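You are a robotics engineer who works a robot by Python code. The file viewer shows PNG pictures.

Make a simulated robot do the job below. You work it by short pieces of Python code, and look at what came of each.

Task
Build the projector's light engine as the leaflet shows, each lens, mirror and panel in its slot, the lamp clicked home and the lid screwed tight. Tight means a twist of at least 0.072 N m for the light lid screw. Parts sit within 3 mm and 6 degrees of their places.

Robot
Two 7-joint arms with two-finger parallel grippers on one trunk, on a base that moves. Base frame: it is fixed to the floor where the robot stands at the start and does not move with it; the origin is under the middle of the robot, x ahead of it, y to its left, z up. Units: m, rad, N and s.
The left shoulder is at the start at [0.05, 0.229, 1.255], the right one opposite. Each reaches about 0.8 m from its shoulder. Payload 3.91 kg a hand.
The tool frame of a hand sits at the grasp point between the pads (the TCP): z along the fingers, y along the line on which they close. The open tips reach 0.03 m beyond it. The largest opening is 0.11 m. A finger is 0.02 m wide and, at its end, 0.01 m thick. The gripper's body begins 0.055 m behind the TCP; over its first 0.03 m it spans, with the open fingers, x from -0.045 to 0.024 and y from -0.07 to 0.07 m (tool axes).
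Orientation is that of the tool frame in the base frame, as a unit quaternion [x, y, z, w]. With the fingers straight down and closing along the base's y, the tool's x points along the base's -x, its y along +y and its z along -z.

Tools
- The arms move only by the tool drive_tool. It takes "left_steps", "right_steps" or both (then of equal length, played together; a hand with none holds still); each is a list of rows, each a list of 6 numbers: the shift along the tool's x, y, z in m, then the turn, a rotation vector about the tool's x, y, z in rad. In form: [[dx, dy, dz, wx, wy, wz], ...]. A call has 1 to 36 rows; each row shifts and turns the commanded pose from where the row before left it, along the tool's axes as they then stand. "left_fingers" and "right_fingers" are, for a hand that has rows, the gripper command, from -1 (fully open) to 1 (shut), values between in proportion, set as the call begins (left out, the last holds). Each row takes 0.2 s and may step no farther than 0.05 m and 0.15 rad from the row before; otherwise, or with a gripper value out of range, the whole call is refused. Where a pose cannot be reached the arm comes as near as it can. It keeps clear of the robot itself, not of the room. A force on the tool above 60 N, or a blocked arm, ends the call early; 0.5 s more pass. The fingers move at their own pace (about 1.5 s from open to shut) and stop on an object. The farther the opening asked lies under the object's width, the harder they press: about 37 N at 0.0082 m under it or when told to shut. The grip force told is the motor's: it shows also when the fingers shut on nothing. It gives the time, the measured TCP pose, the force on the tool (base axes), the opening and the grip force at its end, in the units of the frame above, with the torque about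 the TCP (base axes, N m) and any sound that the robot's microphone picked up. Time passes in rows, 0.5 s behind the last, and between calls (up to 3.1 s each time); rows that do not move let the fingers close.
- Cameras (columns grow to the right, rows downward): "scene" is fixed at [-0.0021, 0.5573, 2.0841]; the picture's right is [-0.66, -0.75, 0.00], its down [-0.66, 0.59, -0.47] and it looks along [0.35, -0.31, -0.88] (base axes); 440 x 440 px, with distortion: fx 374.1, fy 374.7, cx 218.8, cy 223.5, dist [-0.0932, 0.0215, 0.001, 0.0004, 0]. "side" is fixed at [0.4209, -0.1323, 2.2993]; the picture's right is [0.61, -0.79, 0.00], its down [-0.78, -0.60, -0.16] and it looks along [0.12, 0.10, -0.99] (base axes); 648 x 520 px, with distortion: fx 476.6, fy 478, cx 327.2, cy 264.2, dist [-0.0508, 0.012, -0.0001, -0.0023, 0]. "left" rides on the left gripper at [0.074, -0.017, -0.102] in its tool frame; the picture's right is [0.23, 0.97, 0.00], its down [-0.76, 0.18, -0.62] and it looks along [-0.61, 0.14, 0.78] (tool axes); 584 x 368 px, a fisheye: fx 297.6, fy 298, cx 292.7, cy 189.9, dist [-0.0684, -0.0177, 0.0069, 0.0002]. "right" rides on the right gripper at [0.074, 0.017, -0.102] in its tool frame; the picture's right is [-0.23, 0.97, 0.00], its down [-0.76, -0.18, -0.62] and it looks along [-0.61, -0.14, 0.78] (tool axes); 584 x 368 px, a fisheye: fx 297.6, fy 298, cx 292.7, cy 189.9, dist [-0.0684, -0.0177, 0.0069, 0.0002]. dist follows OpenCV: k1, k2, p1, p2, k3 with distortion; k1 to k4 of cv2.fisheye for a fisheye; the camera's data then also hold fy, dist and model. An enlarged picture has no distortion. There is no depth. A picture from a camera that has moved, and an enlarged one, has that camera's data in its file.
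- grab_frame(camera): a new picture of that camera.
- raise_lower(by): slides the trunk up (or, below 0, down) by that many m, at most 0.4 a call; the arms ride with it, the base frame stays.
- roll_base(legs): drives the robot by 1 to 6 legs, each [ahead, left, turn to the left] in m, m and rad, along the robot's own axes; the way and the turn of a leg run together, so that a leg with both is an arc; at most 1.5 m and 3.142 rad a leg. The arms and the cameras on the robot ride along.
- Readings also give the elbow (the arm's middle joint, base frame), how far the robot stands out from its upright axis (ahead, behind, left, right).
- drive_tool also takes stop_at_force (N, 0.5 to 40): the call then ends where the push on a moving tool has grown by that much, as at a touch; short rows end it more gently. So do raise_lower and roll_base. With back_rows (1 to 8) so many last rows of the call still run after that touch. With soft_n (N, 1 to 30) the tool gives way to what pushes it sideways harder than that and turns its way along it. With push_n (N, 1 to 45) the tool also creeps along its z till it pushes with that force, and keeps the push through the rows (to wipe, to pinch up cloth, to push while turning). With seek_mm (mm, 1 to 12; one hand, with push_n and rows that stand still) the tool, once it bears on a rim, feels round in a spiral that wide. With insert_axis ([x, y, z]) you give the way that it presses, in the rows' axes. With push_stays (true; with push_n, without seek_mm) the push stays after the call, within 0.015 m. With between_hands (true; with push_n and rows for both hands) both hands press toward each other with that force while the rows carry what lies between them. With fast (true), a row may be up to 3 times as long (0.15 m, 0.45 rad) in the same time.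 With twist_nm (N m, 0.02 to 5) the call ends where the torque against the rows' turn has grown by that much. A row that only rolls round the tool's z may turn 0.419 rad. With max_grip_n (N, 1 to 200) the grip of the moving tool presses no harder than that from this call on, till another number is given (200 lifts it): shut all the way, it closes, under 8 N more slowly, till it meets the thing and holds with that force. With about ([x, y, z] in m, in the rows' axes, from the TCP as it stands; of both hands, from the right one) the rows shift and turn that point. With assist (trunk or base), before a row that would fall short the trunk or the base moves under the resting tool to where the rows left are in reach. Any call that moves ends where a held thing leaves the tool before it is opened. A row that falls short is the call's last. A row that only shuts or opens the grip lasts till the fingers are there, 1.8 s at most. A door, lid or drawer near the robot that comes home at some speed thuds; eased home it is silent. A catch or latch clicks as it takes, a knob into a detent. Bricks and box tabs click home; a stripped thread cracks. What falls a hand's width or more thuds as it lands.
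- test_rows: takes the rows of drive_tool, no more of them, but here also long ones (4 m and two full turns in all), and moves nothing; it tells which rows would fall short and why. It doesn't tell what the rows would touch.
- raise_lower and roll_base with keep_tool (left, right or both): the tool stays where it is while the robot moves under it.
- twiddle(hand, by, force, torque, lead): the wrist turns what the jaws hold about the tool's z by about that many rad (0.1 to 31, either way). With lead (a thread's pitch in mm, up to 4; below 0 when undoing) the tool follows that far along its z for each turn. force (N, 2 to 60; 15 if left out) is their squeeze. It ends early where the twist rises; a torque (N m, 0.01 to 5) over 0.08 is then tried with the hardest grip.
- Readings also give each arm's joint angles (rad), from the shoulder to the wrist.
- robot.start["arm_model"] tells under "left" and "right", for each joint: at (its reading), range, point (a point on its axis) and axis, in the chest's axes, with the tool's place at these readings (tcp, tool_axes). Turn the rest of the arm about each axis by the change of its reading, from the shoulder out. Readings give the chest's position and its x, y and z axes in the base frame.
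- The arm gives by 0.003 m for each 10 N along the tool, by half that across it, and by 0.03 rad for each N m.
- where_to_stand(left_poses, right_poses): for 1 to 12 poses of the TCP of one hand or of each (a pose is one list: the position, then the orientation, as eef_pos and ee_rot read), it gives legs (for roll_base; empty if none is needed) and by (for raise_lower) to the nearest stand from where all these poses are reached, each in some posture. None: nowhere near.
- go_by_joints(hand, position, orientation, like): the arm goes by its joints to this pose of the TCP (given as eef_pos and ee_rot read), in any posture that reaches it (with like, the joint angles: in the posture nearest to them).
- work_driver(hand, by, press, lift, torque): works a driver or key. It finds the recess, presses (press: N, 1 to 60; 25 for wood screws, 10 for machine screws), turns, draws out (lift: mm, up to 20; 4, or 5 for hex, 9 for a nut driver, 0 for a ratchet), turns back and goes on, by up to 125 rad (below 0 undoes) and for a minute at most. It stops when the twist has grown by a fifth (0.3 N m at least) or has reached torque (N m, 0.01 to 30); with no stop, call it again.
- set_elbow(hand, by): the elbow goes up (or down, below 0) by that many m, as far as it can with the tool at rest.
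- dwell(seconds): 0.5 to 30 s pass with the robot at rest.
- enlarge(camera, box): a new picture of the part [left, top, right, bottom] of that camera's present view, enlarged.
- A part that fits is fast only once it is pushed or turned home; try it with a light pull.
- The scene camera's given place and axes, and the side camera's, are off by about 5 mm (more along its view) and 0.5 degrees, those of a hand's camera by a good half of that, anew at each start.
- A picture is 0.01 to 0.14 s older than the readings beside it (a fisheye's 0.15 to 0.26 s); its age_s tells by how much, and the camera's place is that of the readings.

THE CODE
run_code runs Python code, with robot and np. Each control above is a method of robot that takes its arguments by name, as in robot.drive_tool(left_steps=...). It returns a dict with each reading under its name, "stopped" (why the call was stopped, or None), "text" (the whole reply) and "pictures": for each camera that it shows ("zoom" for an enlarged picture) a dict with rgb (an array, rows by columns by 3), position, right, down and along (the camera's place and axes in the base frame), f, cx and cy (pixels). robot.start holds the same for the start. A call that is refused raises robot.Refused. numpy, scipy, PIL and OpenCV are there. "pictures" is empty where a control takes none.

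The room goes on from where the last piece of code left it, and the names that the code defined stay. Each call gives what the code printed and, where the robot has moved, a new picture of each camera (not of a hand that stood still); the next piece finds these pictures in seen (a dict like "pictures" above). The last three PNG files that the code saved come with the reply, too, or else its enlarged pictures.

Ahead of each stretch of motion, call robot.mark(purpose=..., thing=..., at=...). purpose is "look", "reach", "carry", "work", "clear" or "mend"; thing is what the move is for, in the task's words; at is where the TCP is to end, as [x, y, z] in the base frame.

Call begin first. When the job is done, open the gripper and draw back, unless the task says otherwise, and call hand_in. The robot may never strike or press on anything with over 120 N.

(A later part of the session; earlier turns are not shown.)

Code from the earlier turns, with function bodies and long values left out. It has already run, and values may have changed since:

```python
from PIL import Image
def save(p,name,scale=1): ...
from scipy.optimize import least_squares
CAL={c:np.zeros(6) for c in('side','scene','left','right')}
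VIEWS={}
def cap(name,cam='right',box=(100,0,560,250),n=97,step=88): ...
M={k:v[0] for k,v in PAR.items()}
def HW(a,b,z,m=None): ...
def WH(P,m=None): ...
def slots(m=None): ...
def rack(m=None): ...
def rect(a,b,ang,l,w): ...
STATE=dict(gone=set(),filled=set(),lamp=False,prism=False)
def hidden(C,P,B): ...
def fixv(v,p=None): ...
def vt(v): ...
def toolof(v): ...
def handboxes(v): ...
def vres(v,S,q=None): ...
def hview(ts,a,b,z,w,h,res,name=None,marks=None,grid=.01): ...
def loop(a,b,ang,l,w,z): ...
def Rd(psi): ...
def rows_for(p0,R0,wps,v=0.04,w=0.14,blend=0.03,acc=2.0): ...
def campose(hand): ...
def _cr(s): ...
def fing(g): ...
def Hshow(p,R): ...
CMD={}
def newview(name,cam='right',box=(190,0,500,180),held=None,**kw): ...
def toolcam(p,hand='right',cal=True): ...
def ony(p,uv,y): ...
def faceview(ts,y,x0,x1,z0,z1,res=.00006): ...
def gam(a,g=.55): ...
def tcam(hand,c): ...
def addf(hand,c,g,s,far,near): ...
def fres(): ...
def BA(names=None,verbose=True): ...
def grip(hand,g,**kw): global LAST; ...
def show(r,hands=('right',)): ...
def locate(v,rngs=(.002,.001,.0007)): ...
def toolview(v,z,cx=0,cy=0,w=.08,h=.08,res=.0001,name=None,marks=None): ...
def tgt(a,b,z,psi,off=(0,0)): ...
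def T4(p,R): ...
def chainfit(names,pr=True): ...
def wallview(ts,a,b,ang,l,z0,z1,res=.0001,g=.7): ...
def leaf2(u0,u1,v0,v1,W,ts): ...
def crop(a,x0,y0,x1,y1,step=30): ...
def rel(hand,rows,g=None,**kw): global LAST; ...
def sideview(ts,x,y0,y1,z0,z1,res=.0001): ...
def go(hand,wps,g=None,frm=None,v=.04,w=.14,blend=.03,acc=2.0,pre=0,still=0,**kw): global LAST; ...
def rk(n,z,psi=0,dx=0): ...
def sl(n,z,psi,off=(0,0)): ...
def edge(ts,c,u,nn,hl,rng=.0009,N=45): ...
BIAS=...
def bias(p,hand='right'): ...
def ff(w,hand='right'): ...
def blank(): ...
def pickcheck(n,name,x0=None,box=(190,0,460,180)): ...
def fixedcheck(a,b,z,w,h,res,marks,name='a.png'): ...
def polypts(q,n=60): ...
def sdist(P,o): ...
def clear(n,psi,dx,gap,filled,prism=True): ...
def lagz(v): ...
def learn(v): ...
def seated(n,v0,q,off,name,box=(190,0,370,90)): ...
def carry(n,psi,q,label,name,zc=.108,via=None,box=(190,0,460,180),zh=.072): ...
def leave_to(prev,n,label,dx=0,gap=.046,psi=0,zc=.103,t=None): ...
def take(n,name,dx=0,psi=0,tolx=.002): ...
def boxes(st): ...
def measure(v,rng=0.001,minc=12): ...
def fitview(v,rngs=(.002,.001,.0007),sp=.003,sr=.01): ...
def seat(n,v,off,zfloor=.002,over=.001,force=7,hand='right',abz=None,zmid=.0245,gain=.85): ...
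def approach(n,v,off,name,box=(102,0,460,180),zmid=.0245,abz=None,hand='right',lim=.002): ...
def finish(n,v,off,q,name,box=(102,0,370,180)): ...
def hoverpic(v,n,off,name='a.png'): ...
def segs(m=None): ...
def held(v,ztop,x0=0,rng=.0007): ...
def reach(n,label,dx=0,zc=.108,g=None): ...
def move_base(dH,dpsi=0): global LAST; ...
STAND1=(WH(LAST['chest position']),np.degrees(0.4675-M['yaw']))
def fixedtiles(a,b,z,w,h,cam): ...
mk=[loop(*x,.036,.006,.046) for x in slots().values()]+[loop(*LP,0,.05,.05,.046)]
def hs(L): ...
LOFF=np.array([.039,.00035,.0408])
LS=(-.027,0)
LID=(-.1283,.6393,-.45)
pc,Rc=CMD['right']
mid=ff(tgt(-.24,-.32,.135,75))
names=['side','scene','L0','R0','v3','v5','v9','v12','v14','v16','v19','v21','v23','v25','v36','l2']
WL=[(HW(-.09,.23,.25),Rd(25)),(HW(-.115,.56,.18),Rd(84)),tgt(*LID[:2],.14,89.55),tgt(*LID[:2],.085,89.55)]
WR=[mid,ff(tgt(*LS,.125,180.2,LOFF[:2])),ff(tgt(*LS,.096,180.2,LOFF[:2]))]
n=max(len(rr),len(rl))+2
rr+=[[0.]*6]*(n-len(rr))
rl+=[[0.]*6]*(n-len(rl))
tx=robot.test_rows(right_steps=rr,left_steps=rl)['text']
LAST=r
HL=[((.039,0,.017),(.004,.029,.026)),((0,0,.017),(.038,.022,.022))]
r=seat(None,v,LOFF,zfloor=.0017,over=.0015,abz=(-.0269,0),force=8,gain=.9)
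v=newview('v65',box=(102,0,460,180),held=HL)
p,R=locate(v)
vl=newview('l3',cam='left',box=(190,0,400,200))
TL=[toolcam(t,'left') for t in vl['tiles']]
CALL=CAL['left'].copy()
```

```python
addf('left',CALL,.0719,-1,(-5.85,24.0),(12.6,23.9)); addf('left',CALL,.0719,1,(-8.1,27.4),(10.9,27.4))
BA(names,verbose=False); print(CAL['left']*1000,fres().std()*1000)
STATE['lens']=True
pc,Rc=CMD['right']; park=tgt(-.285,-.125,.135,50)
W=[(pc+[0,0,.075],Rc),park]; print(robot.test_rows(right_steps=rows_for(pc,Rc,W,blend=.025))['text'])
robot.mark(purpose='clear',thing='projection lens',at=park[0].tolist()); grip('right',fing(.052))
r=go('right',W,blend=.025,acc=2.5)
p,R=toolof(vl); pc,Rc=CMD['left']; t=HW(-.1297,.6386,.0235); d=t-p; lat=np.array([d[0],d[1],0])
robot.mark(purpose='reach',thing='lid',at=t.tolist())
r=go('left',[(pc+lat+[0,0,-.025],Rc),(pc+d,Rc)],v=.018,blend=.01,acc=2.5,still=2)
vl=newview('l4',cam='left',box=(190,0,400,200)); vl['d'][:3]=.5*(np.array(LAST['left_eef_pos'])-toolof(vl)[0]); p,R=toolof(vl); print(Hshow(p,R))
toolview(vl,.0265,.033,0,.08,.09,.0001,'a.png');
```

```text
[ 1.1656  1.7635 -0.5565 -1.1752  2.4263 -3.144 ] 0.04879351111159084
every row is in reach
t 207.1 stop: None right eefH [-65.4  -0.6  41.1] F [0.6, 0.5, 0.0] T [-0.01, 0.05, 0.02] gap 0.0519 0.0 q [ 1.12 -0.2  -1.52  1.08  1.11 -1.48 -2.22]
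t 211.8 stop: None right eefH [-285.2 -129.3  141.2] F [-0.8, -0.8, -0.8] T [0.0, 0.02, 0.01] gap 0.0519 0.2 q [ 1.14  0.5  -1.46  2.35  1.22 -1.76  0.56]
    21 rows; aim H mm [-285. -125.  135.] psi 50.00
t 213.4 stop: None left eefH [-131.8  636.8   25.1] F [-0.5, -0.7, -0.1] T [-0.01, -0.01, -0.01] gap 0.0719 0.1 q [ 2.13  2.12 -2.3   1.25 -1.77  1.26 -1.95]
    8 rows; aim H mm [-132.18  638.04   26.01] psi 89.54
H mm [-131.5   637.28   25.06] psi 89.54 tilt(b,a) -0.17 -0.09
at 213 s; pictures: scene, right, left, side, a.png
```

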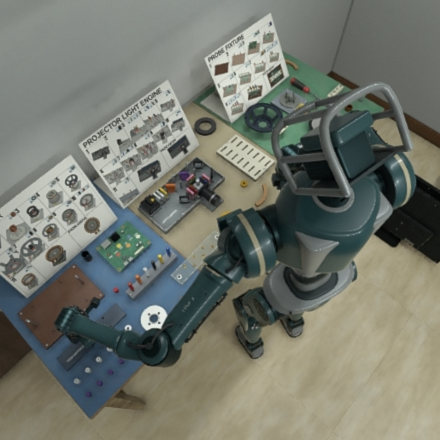

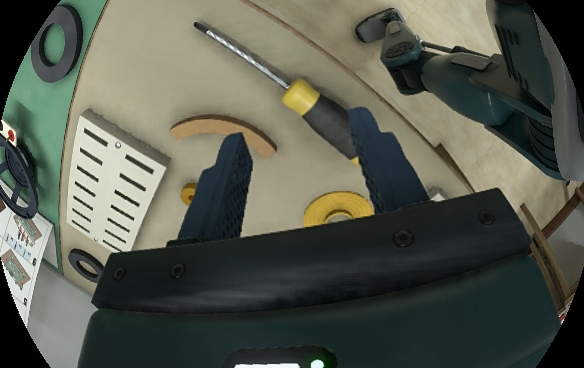

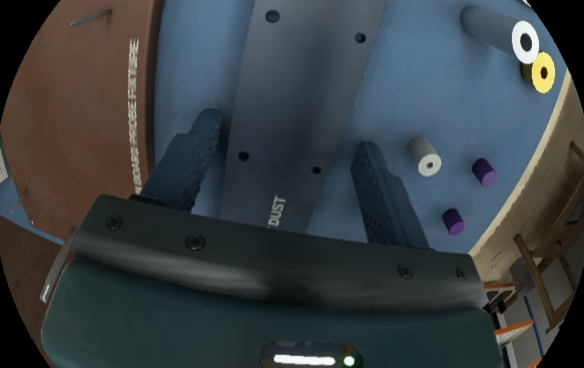

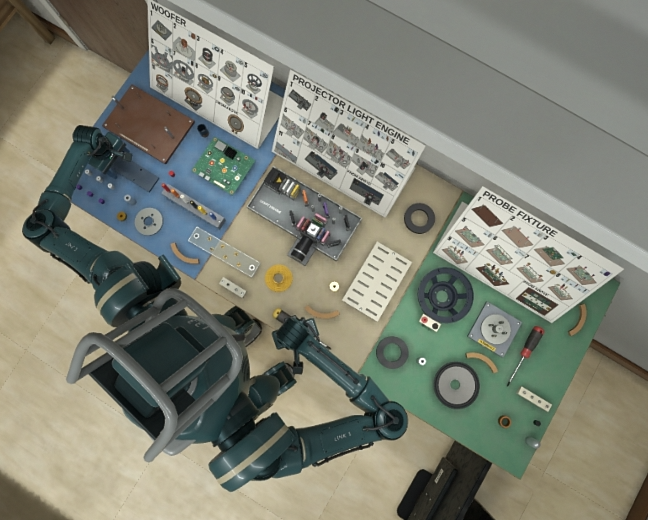

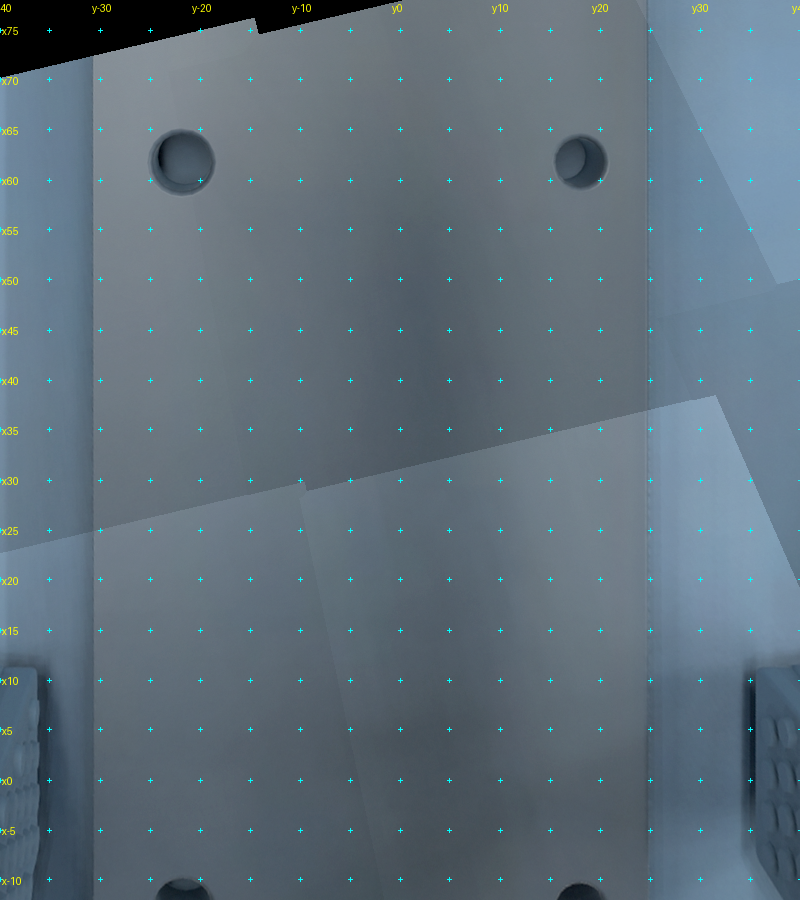

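```python
pc,Rc=CMD['left']
r=go('left',[(pc+Rc@np.array([0,-.0022,.003]),Rc)],v=.002,acc=1)
r=grip('left',1)
def circle(ts,c,r0,z,rng=.0008,N=24,axes=None):
    pts=[]
    for th in np.arange(N)*2*np.pi/N:
        nn=np.array([np.cos(th),np.sin(th),0]); o,k=edge(ts,np.array([c[0],c[1],z])+nn*r0,(-nn[1],nn[0],0),nn,.0002,rng)
        if k>6: pts.append(np.array(c)+nn[:2]*(r0+o))
    pts=np.array(pts); s=least_squares(lambda x:(np.linalg.norm(pts-x[:2],axis=1)-x[2])/.00005,[c[0],c[1],r0],loss='cauchy',x_scale=.001); return s.x
vl=newview('l5',cam='left',box=(190,0,400,200)); vl['d'][:3]=.5*(np.array(LAST['left_eef_pos'])-toolof(vl)[0]); p,R=toolof(vl); print(Hshow(p,R))
toolview(vl,.024,.028,0,.08,.095,.00012,'a.png');
```

```text
t 214.5 stop: None left eefH [-129.9  638.9   21.6] F [0.8, -0.1, 0.1] T [0.02, 0.0, -0.02] gap 0.0719 0.1 q [ 2.14  2.11 -2.32  1.24 -1.76  1.25 -1.95]
    3 rows; aim H mm [-129.98  638.03   23.01] psi 89.54
t 215.5 stop: None left eefH [-129.9  638.9   21.7] F [-0.5, -0.4, 0.6] T [-0.15, 0.0, -0.04] gap 0.0555 36.7 q [ 2.14  2.11 -2.32  1.24 -1.76  1.25 -1.95]
H mm [-129.08  638.7    21.9 ] psi 89.49 tilt(b,a) -0.13 -0.12
at 216 s; pictures: scene, left, side, a.png
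```

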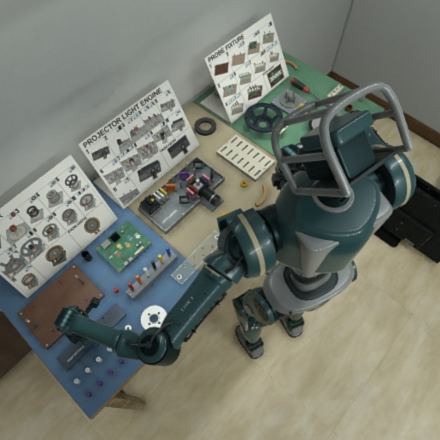

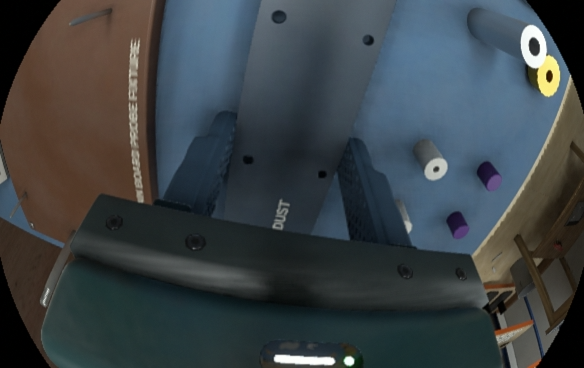

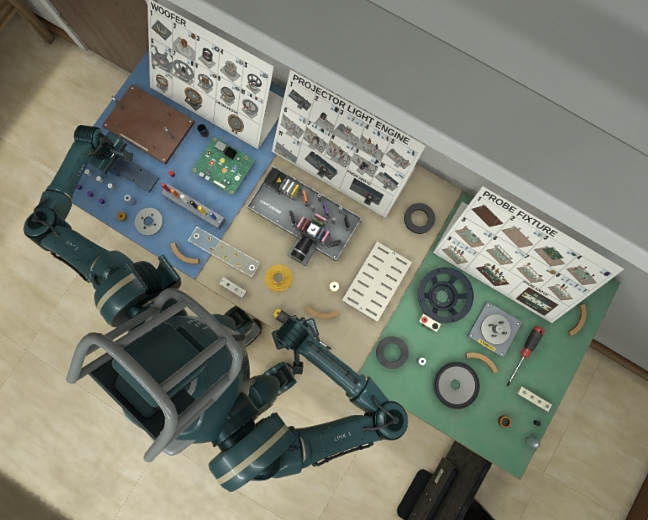

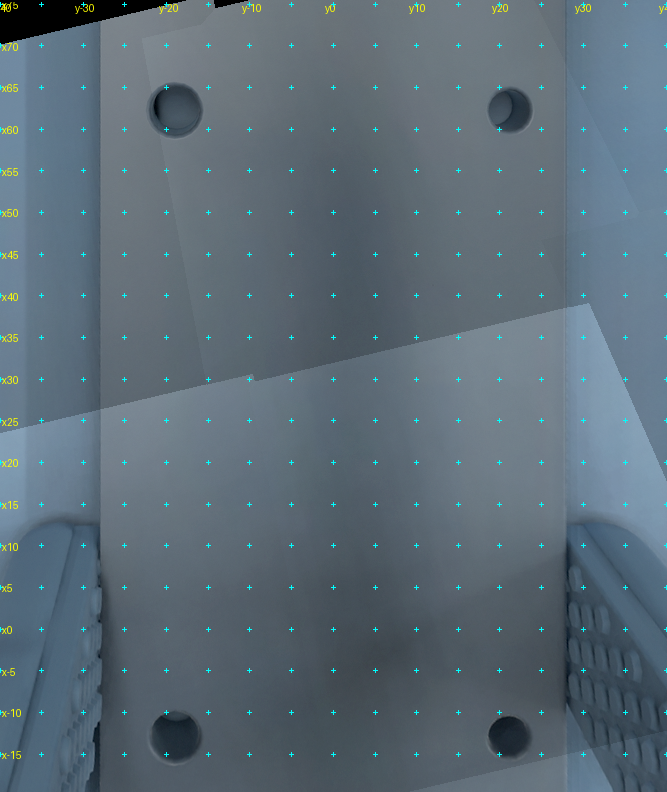

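```python
ims=[]
for n,b in(('v23',.0375),('v29',-.0375)):
    ims.append(hs([gam(np.array(hview(vt(VIEWS[n]),a,b,z,.016,.016,.00005,None,[[HW(a+.002*np.cos(t),b+.002*np.sin(t),z) for t in np.linspace(0,6.29,30)]],grid=.005)),.7) for a,z in((.058,.048),(.058,.056),(.098,.048))]))
save(np.vstack(ims),'b.png')
HOFF=np.array([.0248,.0211,.0307])
robot.mark(purpose='carry',thing='lid',at=tgt(.058,0,.0787,90,HOFF[:2])[0].tolist())
learn(vl); pc,Rc=CMD['left']
W=[(pc+[0,0,.125],Rc),ff(tgt(.058,0,.142,90,HOFF[:2]),'left'),ff(tgt(.058,0,.096,90,HOFF[:2]),'left')]
tx=robot.test_rows(left_steps=rows_for(pc,Rc,W,blend=.035,acc=3))['text']; print(tx); assert 'every row' in tx
r=go('left',W,blend=.035,acc=3,still=2)
vl=newview('l6',cam='left',box=(102,0,490,200),held=[((0,0,.027),(.128,.029,.0045))]); vl['cmd']=None; p,R=locate(vl)
save(hs([toolview(vl,.0237,.028,0,.08,.095,.00016),gam(np.array(hview(vt(vl),.04,-.02,.046,.17,.17,.00029,None,mk)),.7)]),'a.png')
```

```text
bias [ 0.89  0.68 -1.1 ]
every row is in reach
t 220.9 stop: None left eefH [79.  25.2 95.6] F [-0.3, 0.2, 0.0] T [-0.03, -0.01, 0.0] gap 0.0555 36.1 q [ 1.62  0.56 -2.02  1.32 -1.41  1.18 -0.49]
    26 rows; aim H mm [78.21 24.12 97.1 ] psi 90.00
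fit n 39 med 0.062 d [-0.1  1.4  0.8 -3.7 -3.4 -0.9] H mm [78.41 26.13 96.91] psi 90.04 tilt(b,a) 0.03 -0.21
at 221 s; pictures: scene, left, side, b.png, a.png
```

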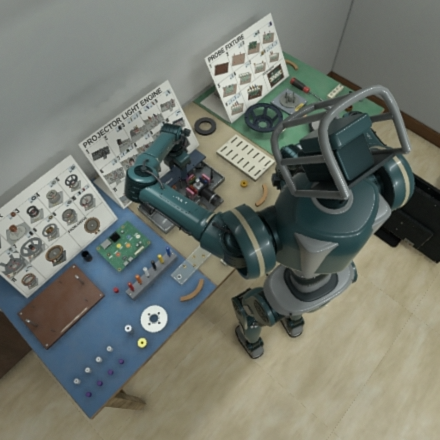

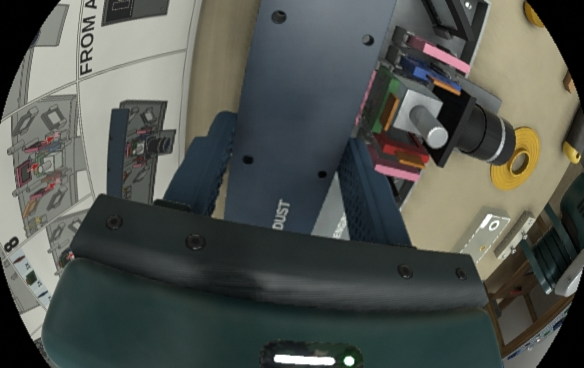

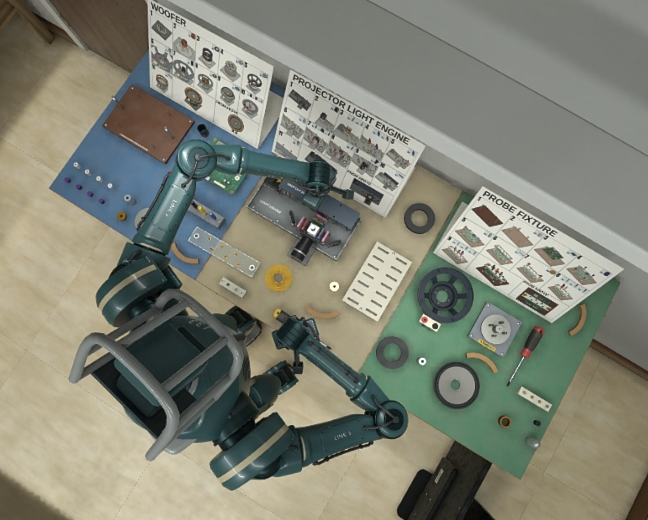

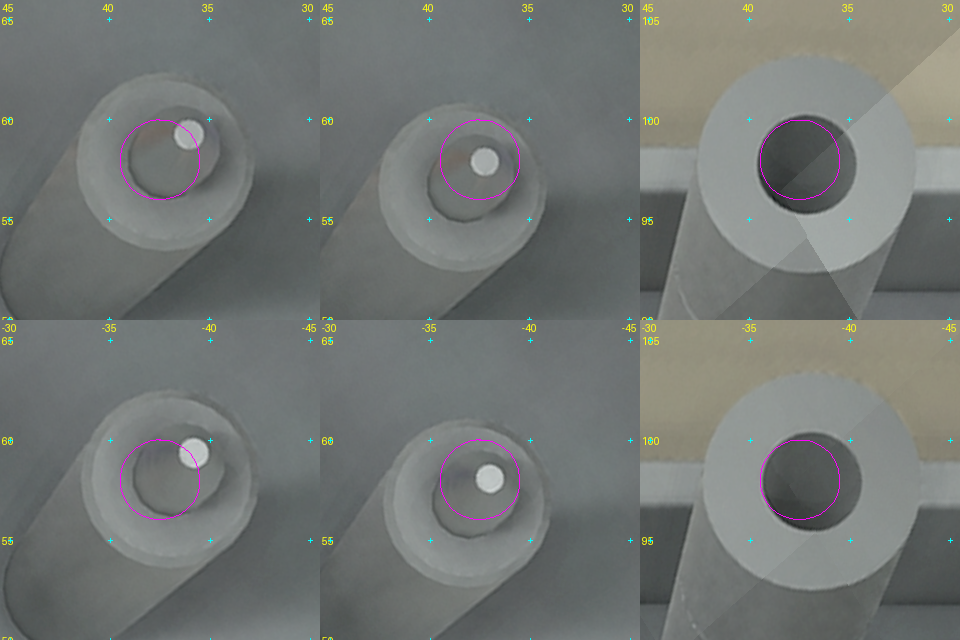

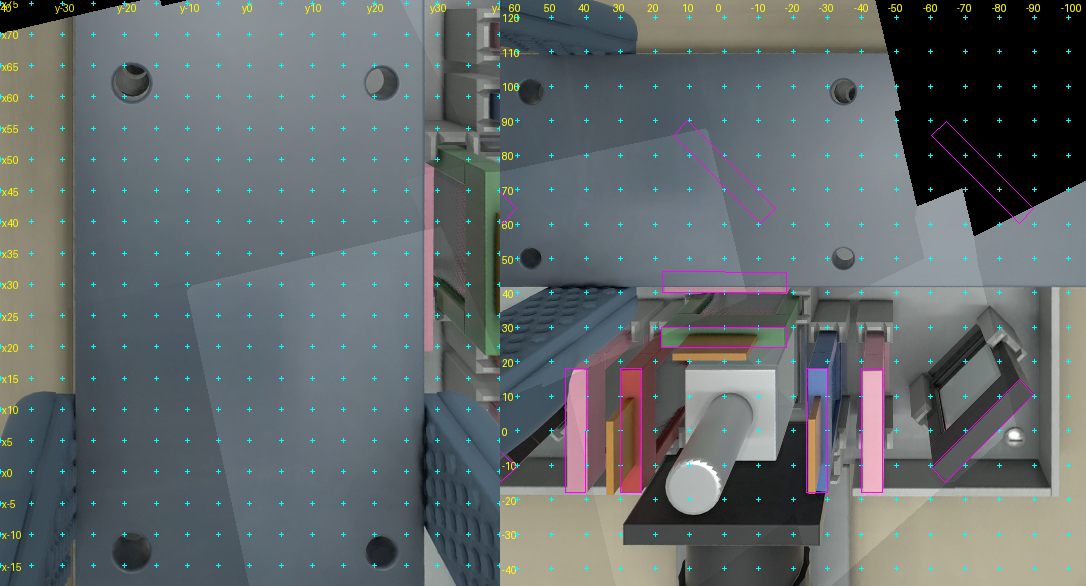

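```python
PM=(.058,-.00045)
vl=approach(None,vl,HOFF,'l7',box=(190,0,490,200),abz=PM,lim=0,zmid=.058,hand='left'); p,R=toolof(vl); print('hole middle',WH(p+R@HOFF)*1000)
save(hs([gam(np.array(hview(vt(vl),a,-.038,z,.016,.016,.00005,None,[[HW(a+.0025*np.cos(t),-.03805+.0025*np.sin(t),z) for t in np.linspace(0,6.29,30)]],grid=.005)),.6) for a,z in((.058,.056),(.0979,.048),(.0979,WH(p)[2]-.0237))]),'a.png')
```

```text
t 222.0 stop: None left eefH [79.4 22.1 89.7] F [0.4, -0.6, -1.6] T [0.01, 0.01, -0.02] gap 0.0555 36.6 q [ 1.61  0.55 -2.02  1.31 -1.42  1.16 -0.48]
    5 rows; aim H mm [78.79 22.71 90.32] psi 90.00
fit n 43 med 0.046 d [-1.6  0.9  0.7 -3.2 -2.7 -0.6] H mm [77.96 23.52 89.1 ] psi 90.10 tilt(b,a) 0.01 -0.20
   bias [-0.83  0.8  -1.22]
hole middle [56.8966 -1.4239 58.4879]
at 222 s; pictures: scene, left, side, a.png
```

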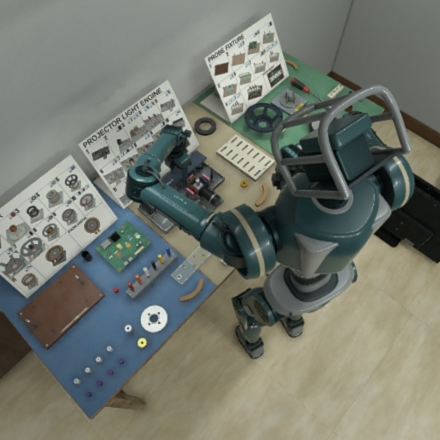

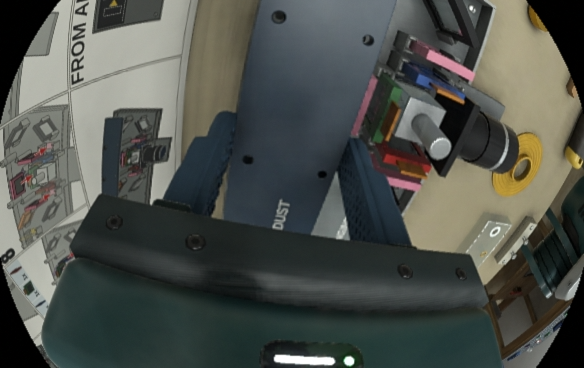

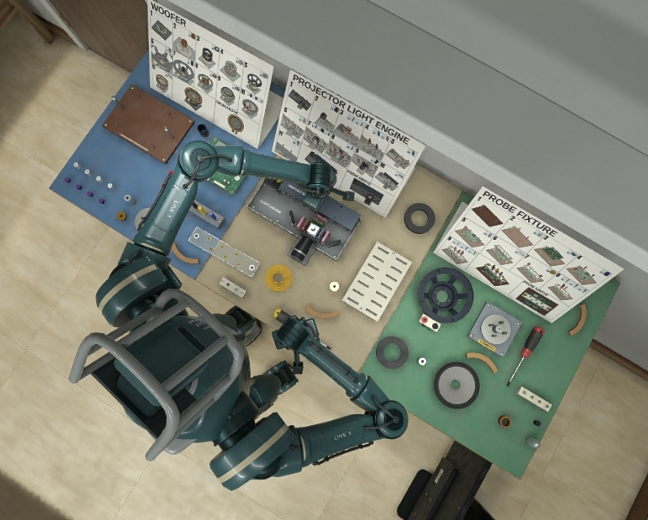

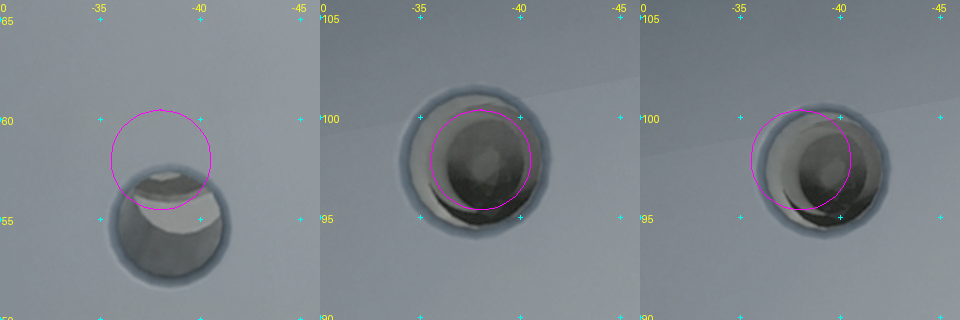

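```python
r=seat(None,vl,HOFF,zfloor=.048,over=.0015,abz=(.0577,-.0004),force=7,gain=.8,hand='left',zmid=.0567)
vl=newview('l8',cam='left',box=(190,0,490,200),held=vl['held']); vl['cmd']=None; p,R=locate(vl); print('hole middle',WH(p+R@HOFF)*1000)
save(hs([gam(np.array(hview(vt(vl),a,b,.055,.016,.016,.00005,None,[[HW(a+.0025*np.cos(t),b+.0025*np.sin(t),.055) for t in np.linspace(0,6.29,30)]],grid=.005)),.6) for a,b in((.058,-.03805),(.0979,-.03805),(.058,.03715),(.0979,.03715))]),'a.png')
```

```text
bottom H [56.9  -1.42 58.49] shift [  0.8    1.02 -58.49]
t 223.1 stop: None left eefH [80.3 24.3 79.9] F [1.1, -0.9, 0.4] T [0.04, -0.01, -0.01] gap 0.0555 36.3 q [ 1.59  0.55 -2.02  1.29 -1.42  1.15 -0.49]
    4 rows; aim H mm [79.43 23.53 78.33] psi 90.00
fit n 43 med 0.042 d [-1.2  1.2  1.  -1.3 -0.1  0.8] H mm [78.27 24.77 80.41] psi 90.10 tilt(b,a) -0.03 -0.20
hole middle [57.229  -0.1745 49.7815]
at 223 s; pictures: scene, left, side, a.png
```

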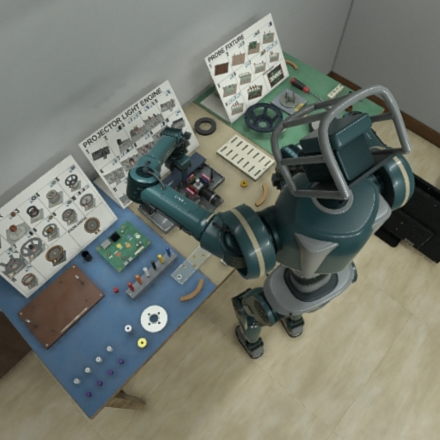

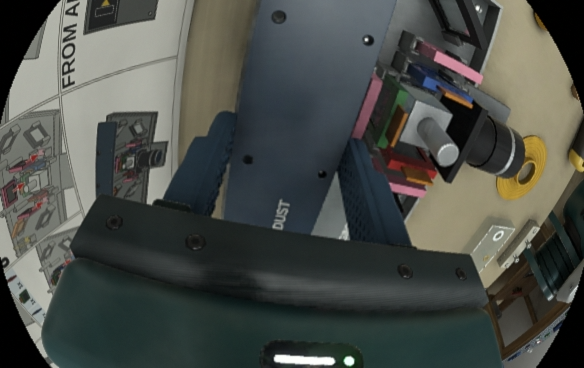

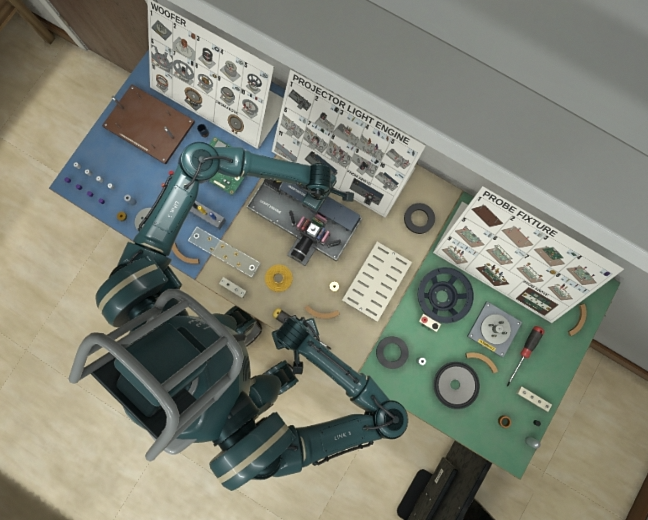

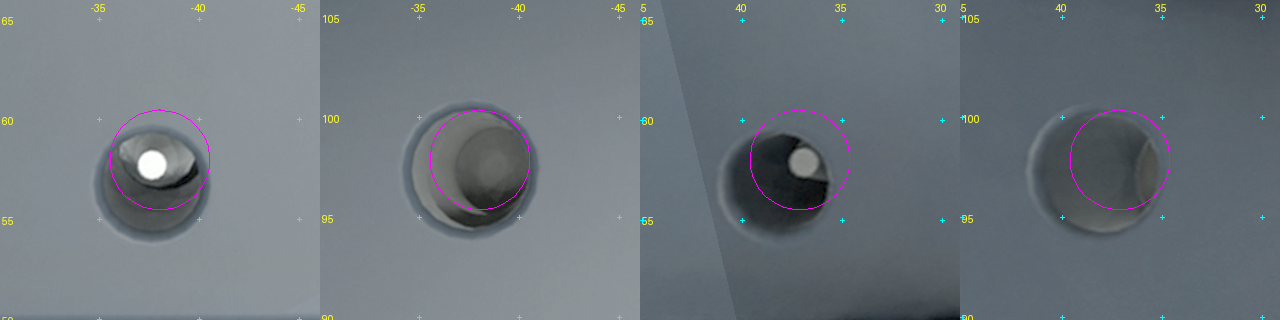

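```python
STATE['lid']=True
pc,Rc=CMD['left']; park=tgt(-.107,.245,.20,90)
W=[(pc+[0,0,.065],Rc),park]; tx=robot.test_rows(left_steps=rows_for(pc,Rc,W,blend=.025))['text']; print(tx); assert 'every row' in tx
robot.mark(purpose='clear',thing='lid',at=park[0].tolist()); grip('left',fing(.066))
r=go('left',W,blend=.025,acc=2.5)
robot.mark(purpose='reach',thing='lid screw',at=HW(-.273,.134,.043).tolist())
b0=WH(LAST['chest position']); hd=np.degrees(np.arctan2(LAST['chest axes'][0][1],LAST['chest axes'][0][0])-M['yaw']); print(STAND1,b0,hd)
r=move_base((-.512-b0[0],.090-b0[1]),20.5-hd); print(Hshow(*CMD['right']),Hshow(*campose('right')),Hshow(*campose('left')))
```

```text
every row is in reach
t 223.6 stop: None left eefH [78.1 22.7 77.8] F [0.8, 1.2, 0.2] T [-0.01, -0.02, 0.01] gap 0.0663 0.0 q [ 1.58  0.54 -2.02  1.3  -1.43  1.14 -0.48]
t 226.5 stop: None left eefH [-106.2  245.1  199.7] F [-0.9, -1.0, -0.2] T [0.02, 0.02, 0.01] gap 0.0663 0.2 q [ 1.99  1.61 -2.    2.35 -1.6   1.56 -0.45]
    12 rows; aim H mm [-107.  245.  200.] psi 90.00
(array([-0.5134,  0.097 ,  0.3981]), np.float64(20.562294558840357)) [-0.505   0.0241  0.396 ] -20.99681456720875
t 229.1 stop: None right eefH [-247.2  125.8  140.1] F [0.2, 0.2, 0.5] T [0.01, -0.03, -0.02] gap 0.0519 0.1 q [ 1.14  0.49 -1.46  2.35  1.23 -1.76  0.56]
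t 229.1 stop: None left eefH [-367.6  523.2  199. ] F [0.3, -0.1, -0.2] T [0.03, -0.01, 0.0] gap 0.0663 0.0 q [ 1.98  1.6  -2.    2.35 -1.59  1.56 -0.45]
   base H [-512.1   90.   394.8] heading 21.78 leg [-0.007  0.067  0.724]
H mm [-249.4   129.96  135.  ] psi 92.78 tilt(b,a) 0.00 -0.00 H mm [-246.98  126.55  141.06] psi 92.85 tilt(b,a) -0.16 0.37 H mm [-368.08  522.33  197.54] psi 132.95 tilt(b,a) -0.13 -0.09
at 229 s; pictures: scene, right, left, side
```

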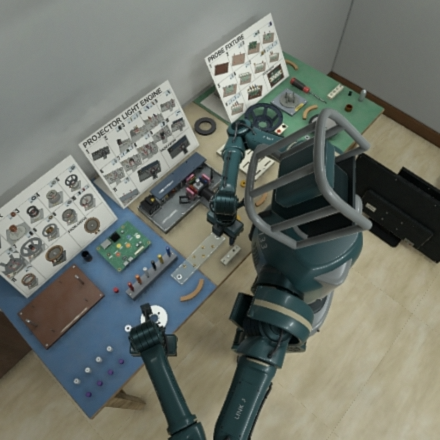

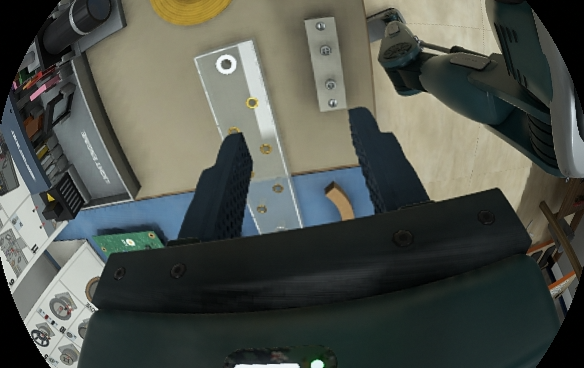

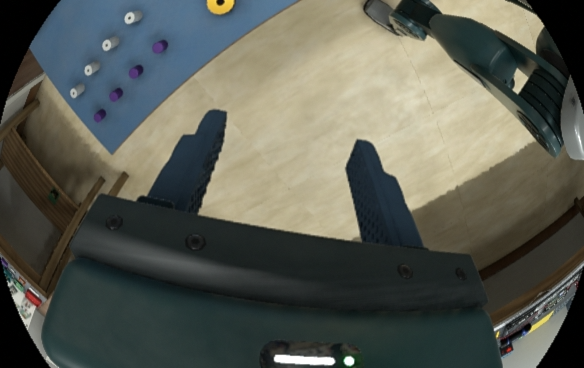

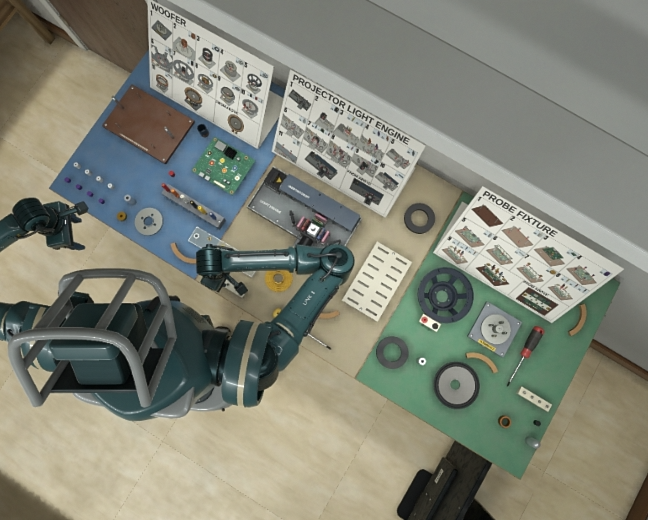

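```python
mk2=[loop(.080,.025,0,.056,.252,.055),loop(-.027,0,90,.056,.006,.050)]+[[HW(a+.003*np.cos(t),b+.003*np.sin(t),.055) for t in np.linspace(0,6.29,30)] for a in(.058,.0979) for b in(.03715,-.03805)]
FT={c:fixedtiles(.03,.03,.055,.30,.19,c) for c in('side','scene')}
save(np.vstack([np.array(hview(FT[c],.035,.03,.055,.28,.16,.00028,None,mk2,grid=0)) for c in('side','scene')]),'a.png')
v=newview('s0',box=(190,0,400,180)); v['d'][:3]=.5*(np.array(LAST['right_eef_pos'])-toolof(v)[0]); p,R=toolof(v); print(Hshow(p,R))
save(np.vstack([np.array(hview(vt(w),-.273,.12,z,.095,.028,.00008,grid=.005)) for w,z in((v,.006),(v,.0157),(VIEWS['side'],.0157))]),'b.png')
```

```text
H mm [-247.09  126.19  140.6 ] psi 92.85 tilt(b,a) -0.16 0.37
at 229 s; pictures: a.png, b.png
```

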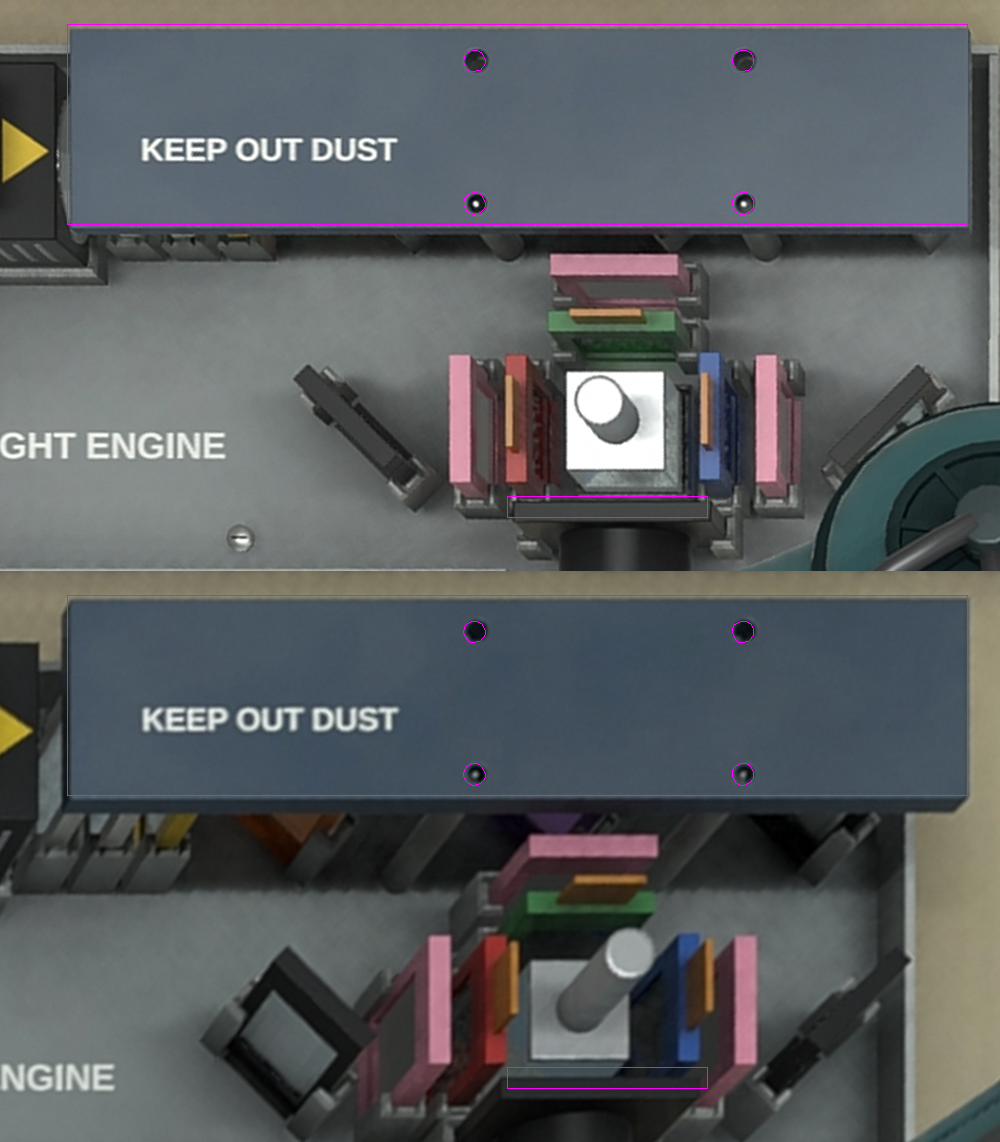

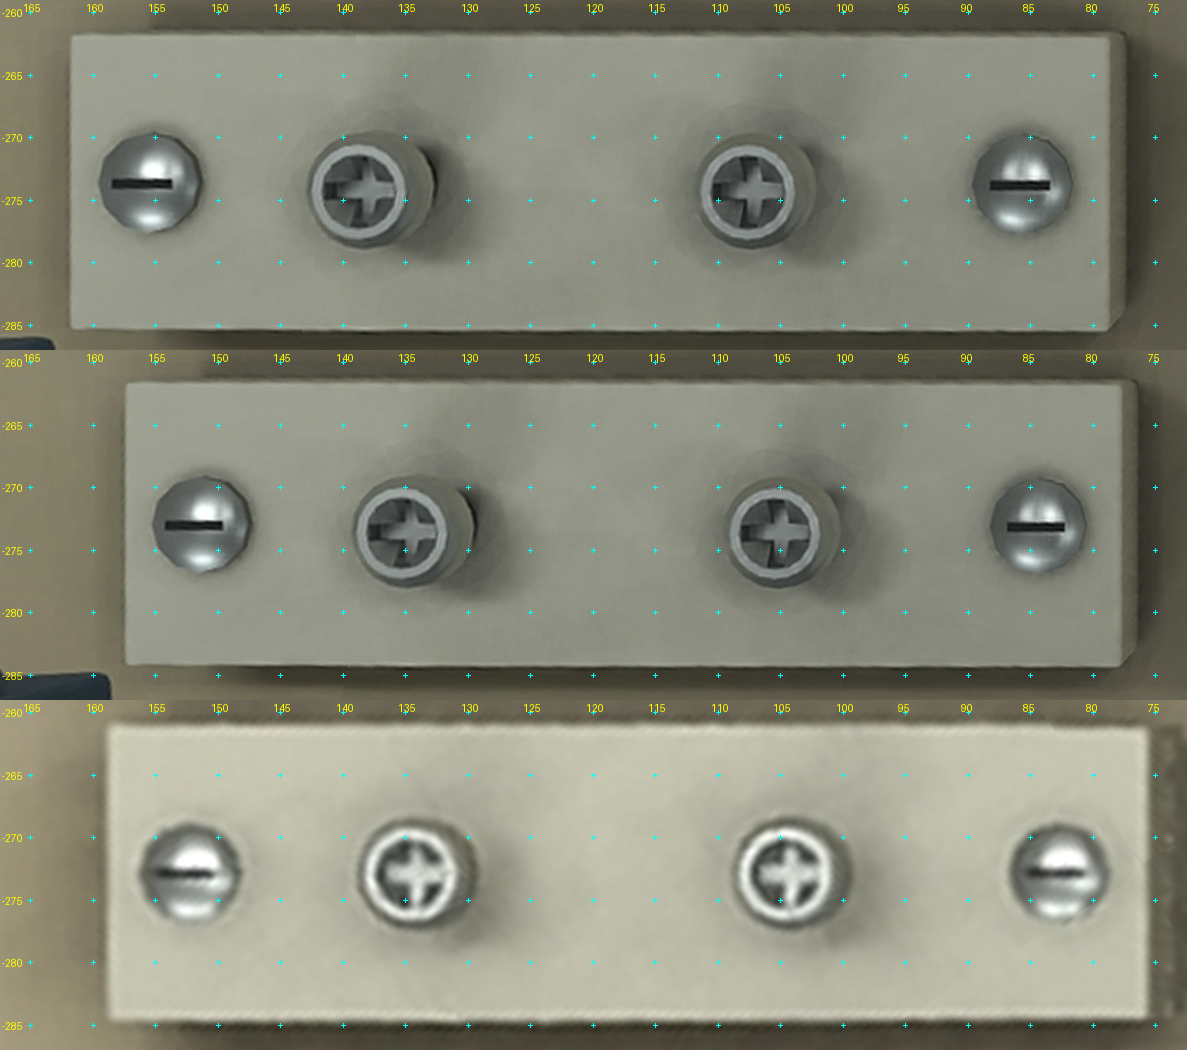

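```python
BIAS['right']=[]; learn(v)
SC1=(-.2735,.135); SC2=(-.2735,.105)
W=[ff(tgt(*SC1,.085,90)),ff(tgt(*SC1,.052,90))]
tx=robot.test_rows(right_steps=rows_for(*CMD['right'],W,v=.025,blend=.012))['text']; print(tx); assert 'every row' in tx
r=go('right',W,g=fing(.021),v=.025,blend=.012,acc=2.5,still=2)
v=newview('s1',box=(190,0,370,180)); v['d'][:3]=.5*(np.array(LAST['right_eef_pos'])-toolof(v)[0]); p,R=toolof(v); print(Hshow(p,R))
save(hs([toolview(v,WH(p)[2]-.0157,.018,0,.03,.055,.00007),sideview([toolcam(t) for t in v['tiles']],0.0045,-.012,.012,.022,.060,.00005)]),'a.png')
```

```text
bias [ 2.3  -3.77  5.6 ]
every row is in reach
t 230.9 stop: None right eefH [-272.3  134.5   51.3] F [0.2, 0.3, 0.5] T [-0.02, 0.01, -0.01] gap 0.0214 0.1 q [ 0.98  0.44 -1.66  2.23  0.94 -1.64  0.6 ]
    9 rows; aim H mm [-275.8   138.77   46.4 ] psi 90.00
H mm [-272.72  134.47   50.75] psi 90.37 tilt(b,a) -0.11 0.06
at 231 s; pictures: scene, right, side, a.png
```

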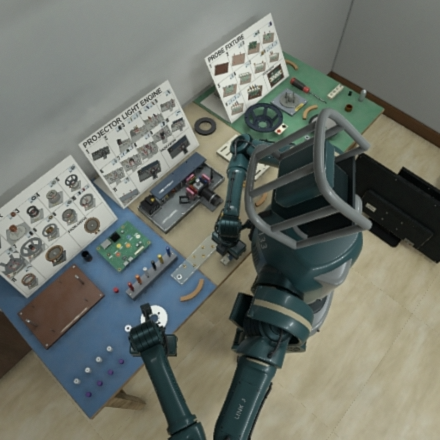

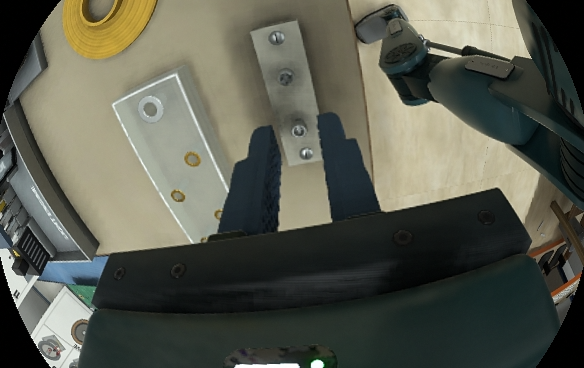

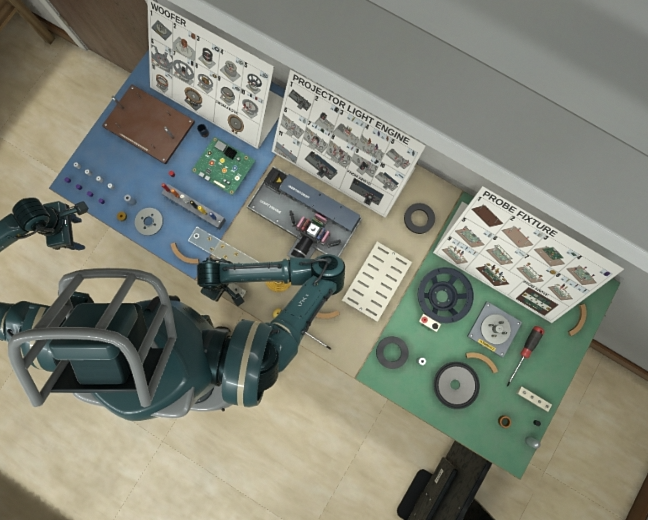

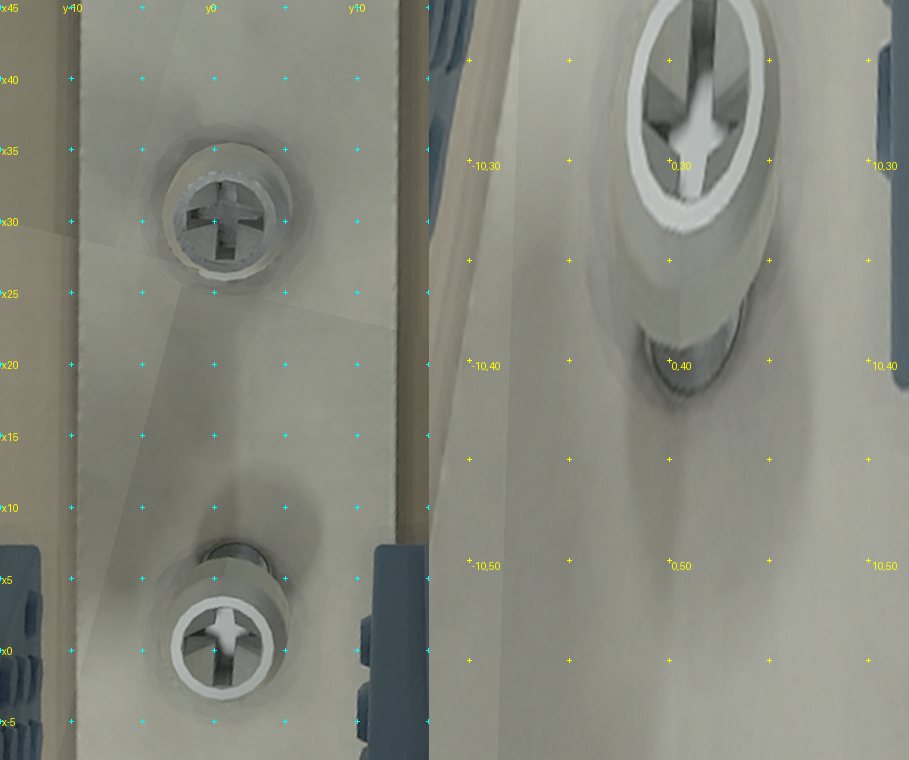

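```python
import inspect
print(BIAS)
print(CMD)
blank()
```

```text
{'right': [(array([-0.2471,  0.1262,  0.1406]), array([ 0.0023, -0.0038,  0.0056]))], 'left': [(array([-0.1291,  0.6387,  0.0219]), array([ 0.0009,  0.0007, -0.0011])), (array([0.078 , 0.0235, 0.0891]), array([-0.0008,  0.0008, -0.0012]))]}
{'right': (array([0.3606, 0.2046, 0.9069]), array([[ 0.1093, -0.994 ,  0.    ],
       [-0.994 , -0.1093,  0.    ],
       [ 0.    ,  0.    , -1.    ]])), 'left': (array([0.2249, 0.5757, 1.0605]), array([[ 0.7554, -0.6553,  0.    ],
       [-0.6553, -0.7554,  0.    ],
       [ 0.    ,  0.    , -1.    ]]))}
at 231 s; pictures: a.png
```

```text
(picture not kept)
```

```python
v=VIEWS['s1']
r=robot.grab_frame(camera='right')
Image.fromarray(r['pictures']['right']['rgb']).resize((1168,736),Image.LANCZOS).save('a.png')
toolview(v,.035,cx=.012,cy=0,w=.06,h=.06,res=.00007,name='b.png')
print(robot.start['text'][:3000])
```

```text
time: 0.0
left_eef_pos: [0.2525, 0.1404, 1.1868]
left_ee_rot: [-0.001, 1.0, -0.001, 0.001]
left_force: [1.0, 0.1, -0.4]
left_ft_torque: [-0.01, 0.04, 0.0]
left_finger_gap: 0.1101
left_finger_force: 0.1
left_joint angles: [2.19, 0.817, -1.642, 2.421, -1.005, 1.51, -1.566]
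left_elbow: [0.2383, 0.4406, 1.3852]
right_eef_pos: [0.3266, -0.4605, 1.1423]
right_ee_rot: [0.0, 1.0, 0.0, 0.0]
right_force: [0.2, 0.1, -0.5]
right_ft_torque: [-0.02, -0.01, -0.01]
right_finger_gap: 0.1102
right_finger_force: 0.1
right_joint angles: [0.559, 1.78, -0.435, 1.979, 1.785, -1.621, 0.314]
right_elbow: [0.0363, -0.5336, 1.3092]
trunk travel left (down, up): [-0.475, 0.028]
robot x, y, heading: [0.0015, 0.0024, 0.001]
stands out: [0.371, 0.295, 0.502, 0.597]
chest position: [-0.0005, -0.0004, 1.2543]
chest axes: [[1.0, 0.0, 0.0], [0.0, 1.0, 0.0], [0.0, 0.0, 1.0]]
at 231 s; pictures: a.png, b.png
```

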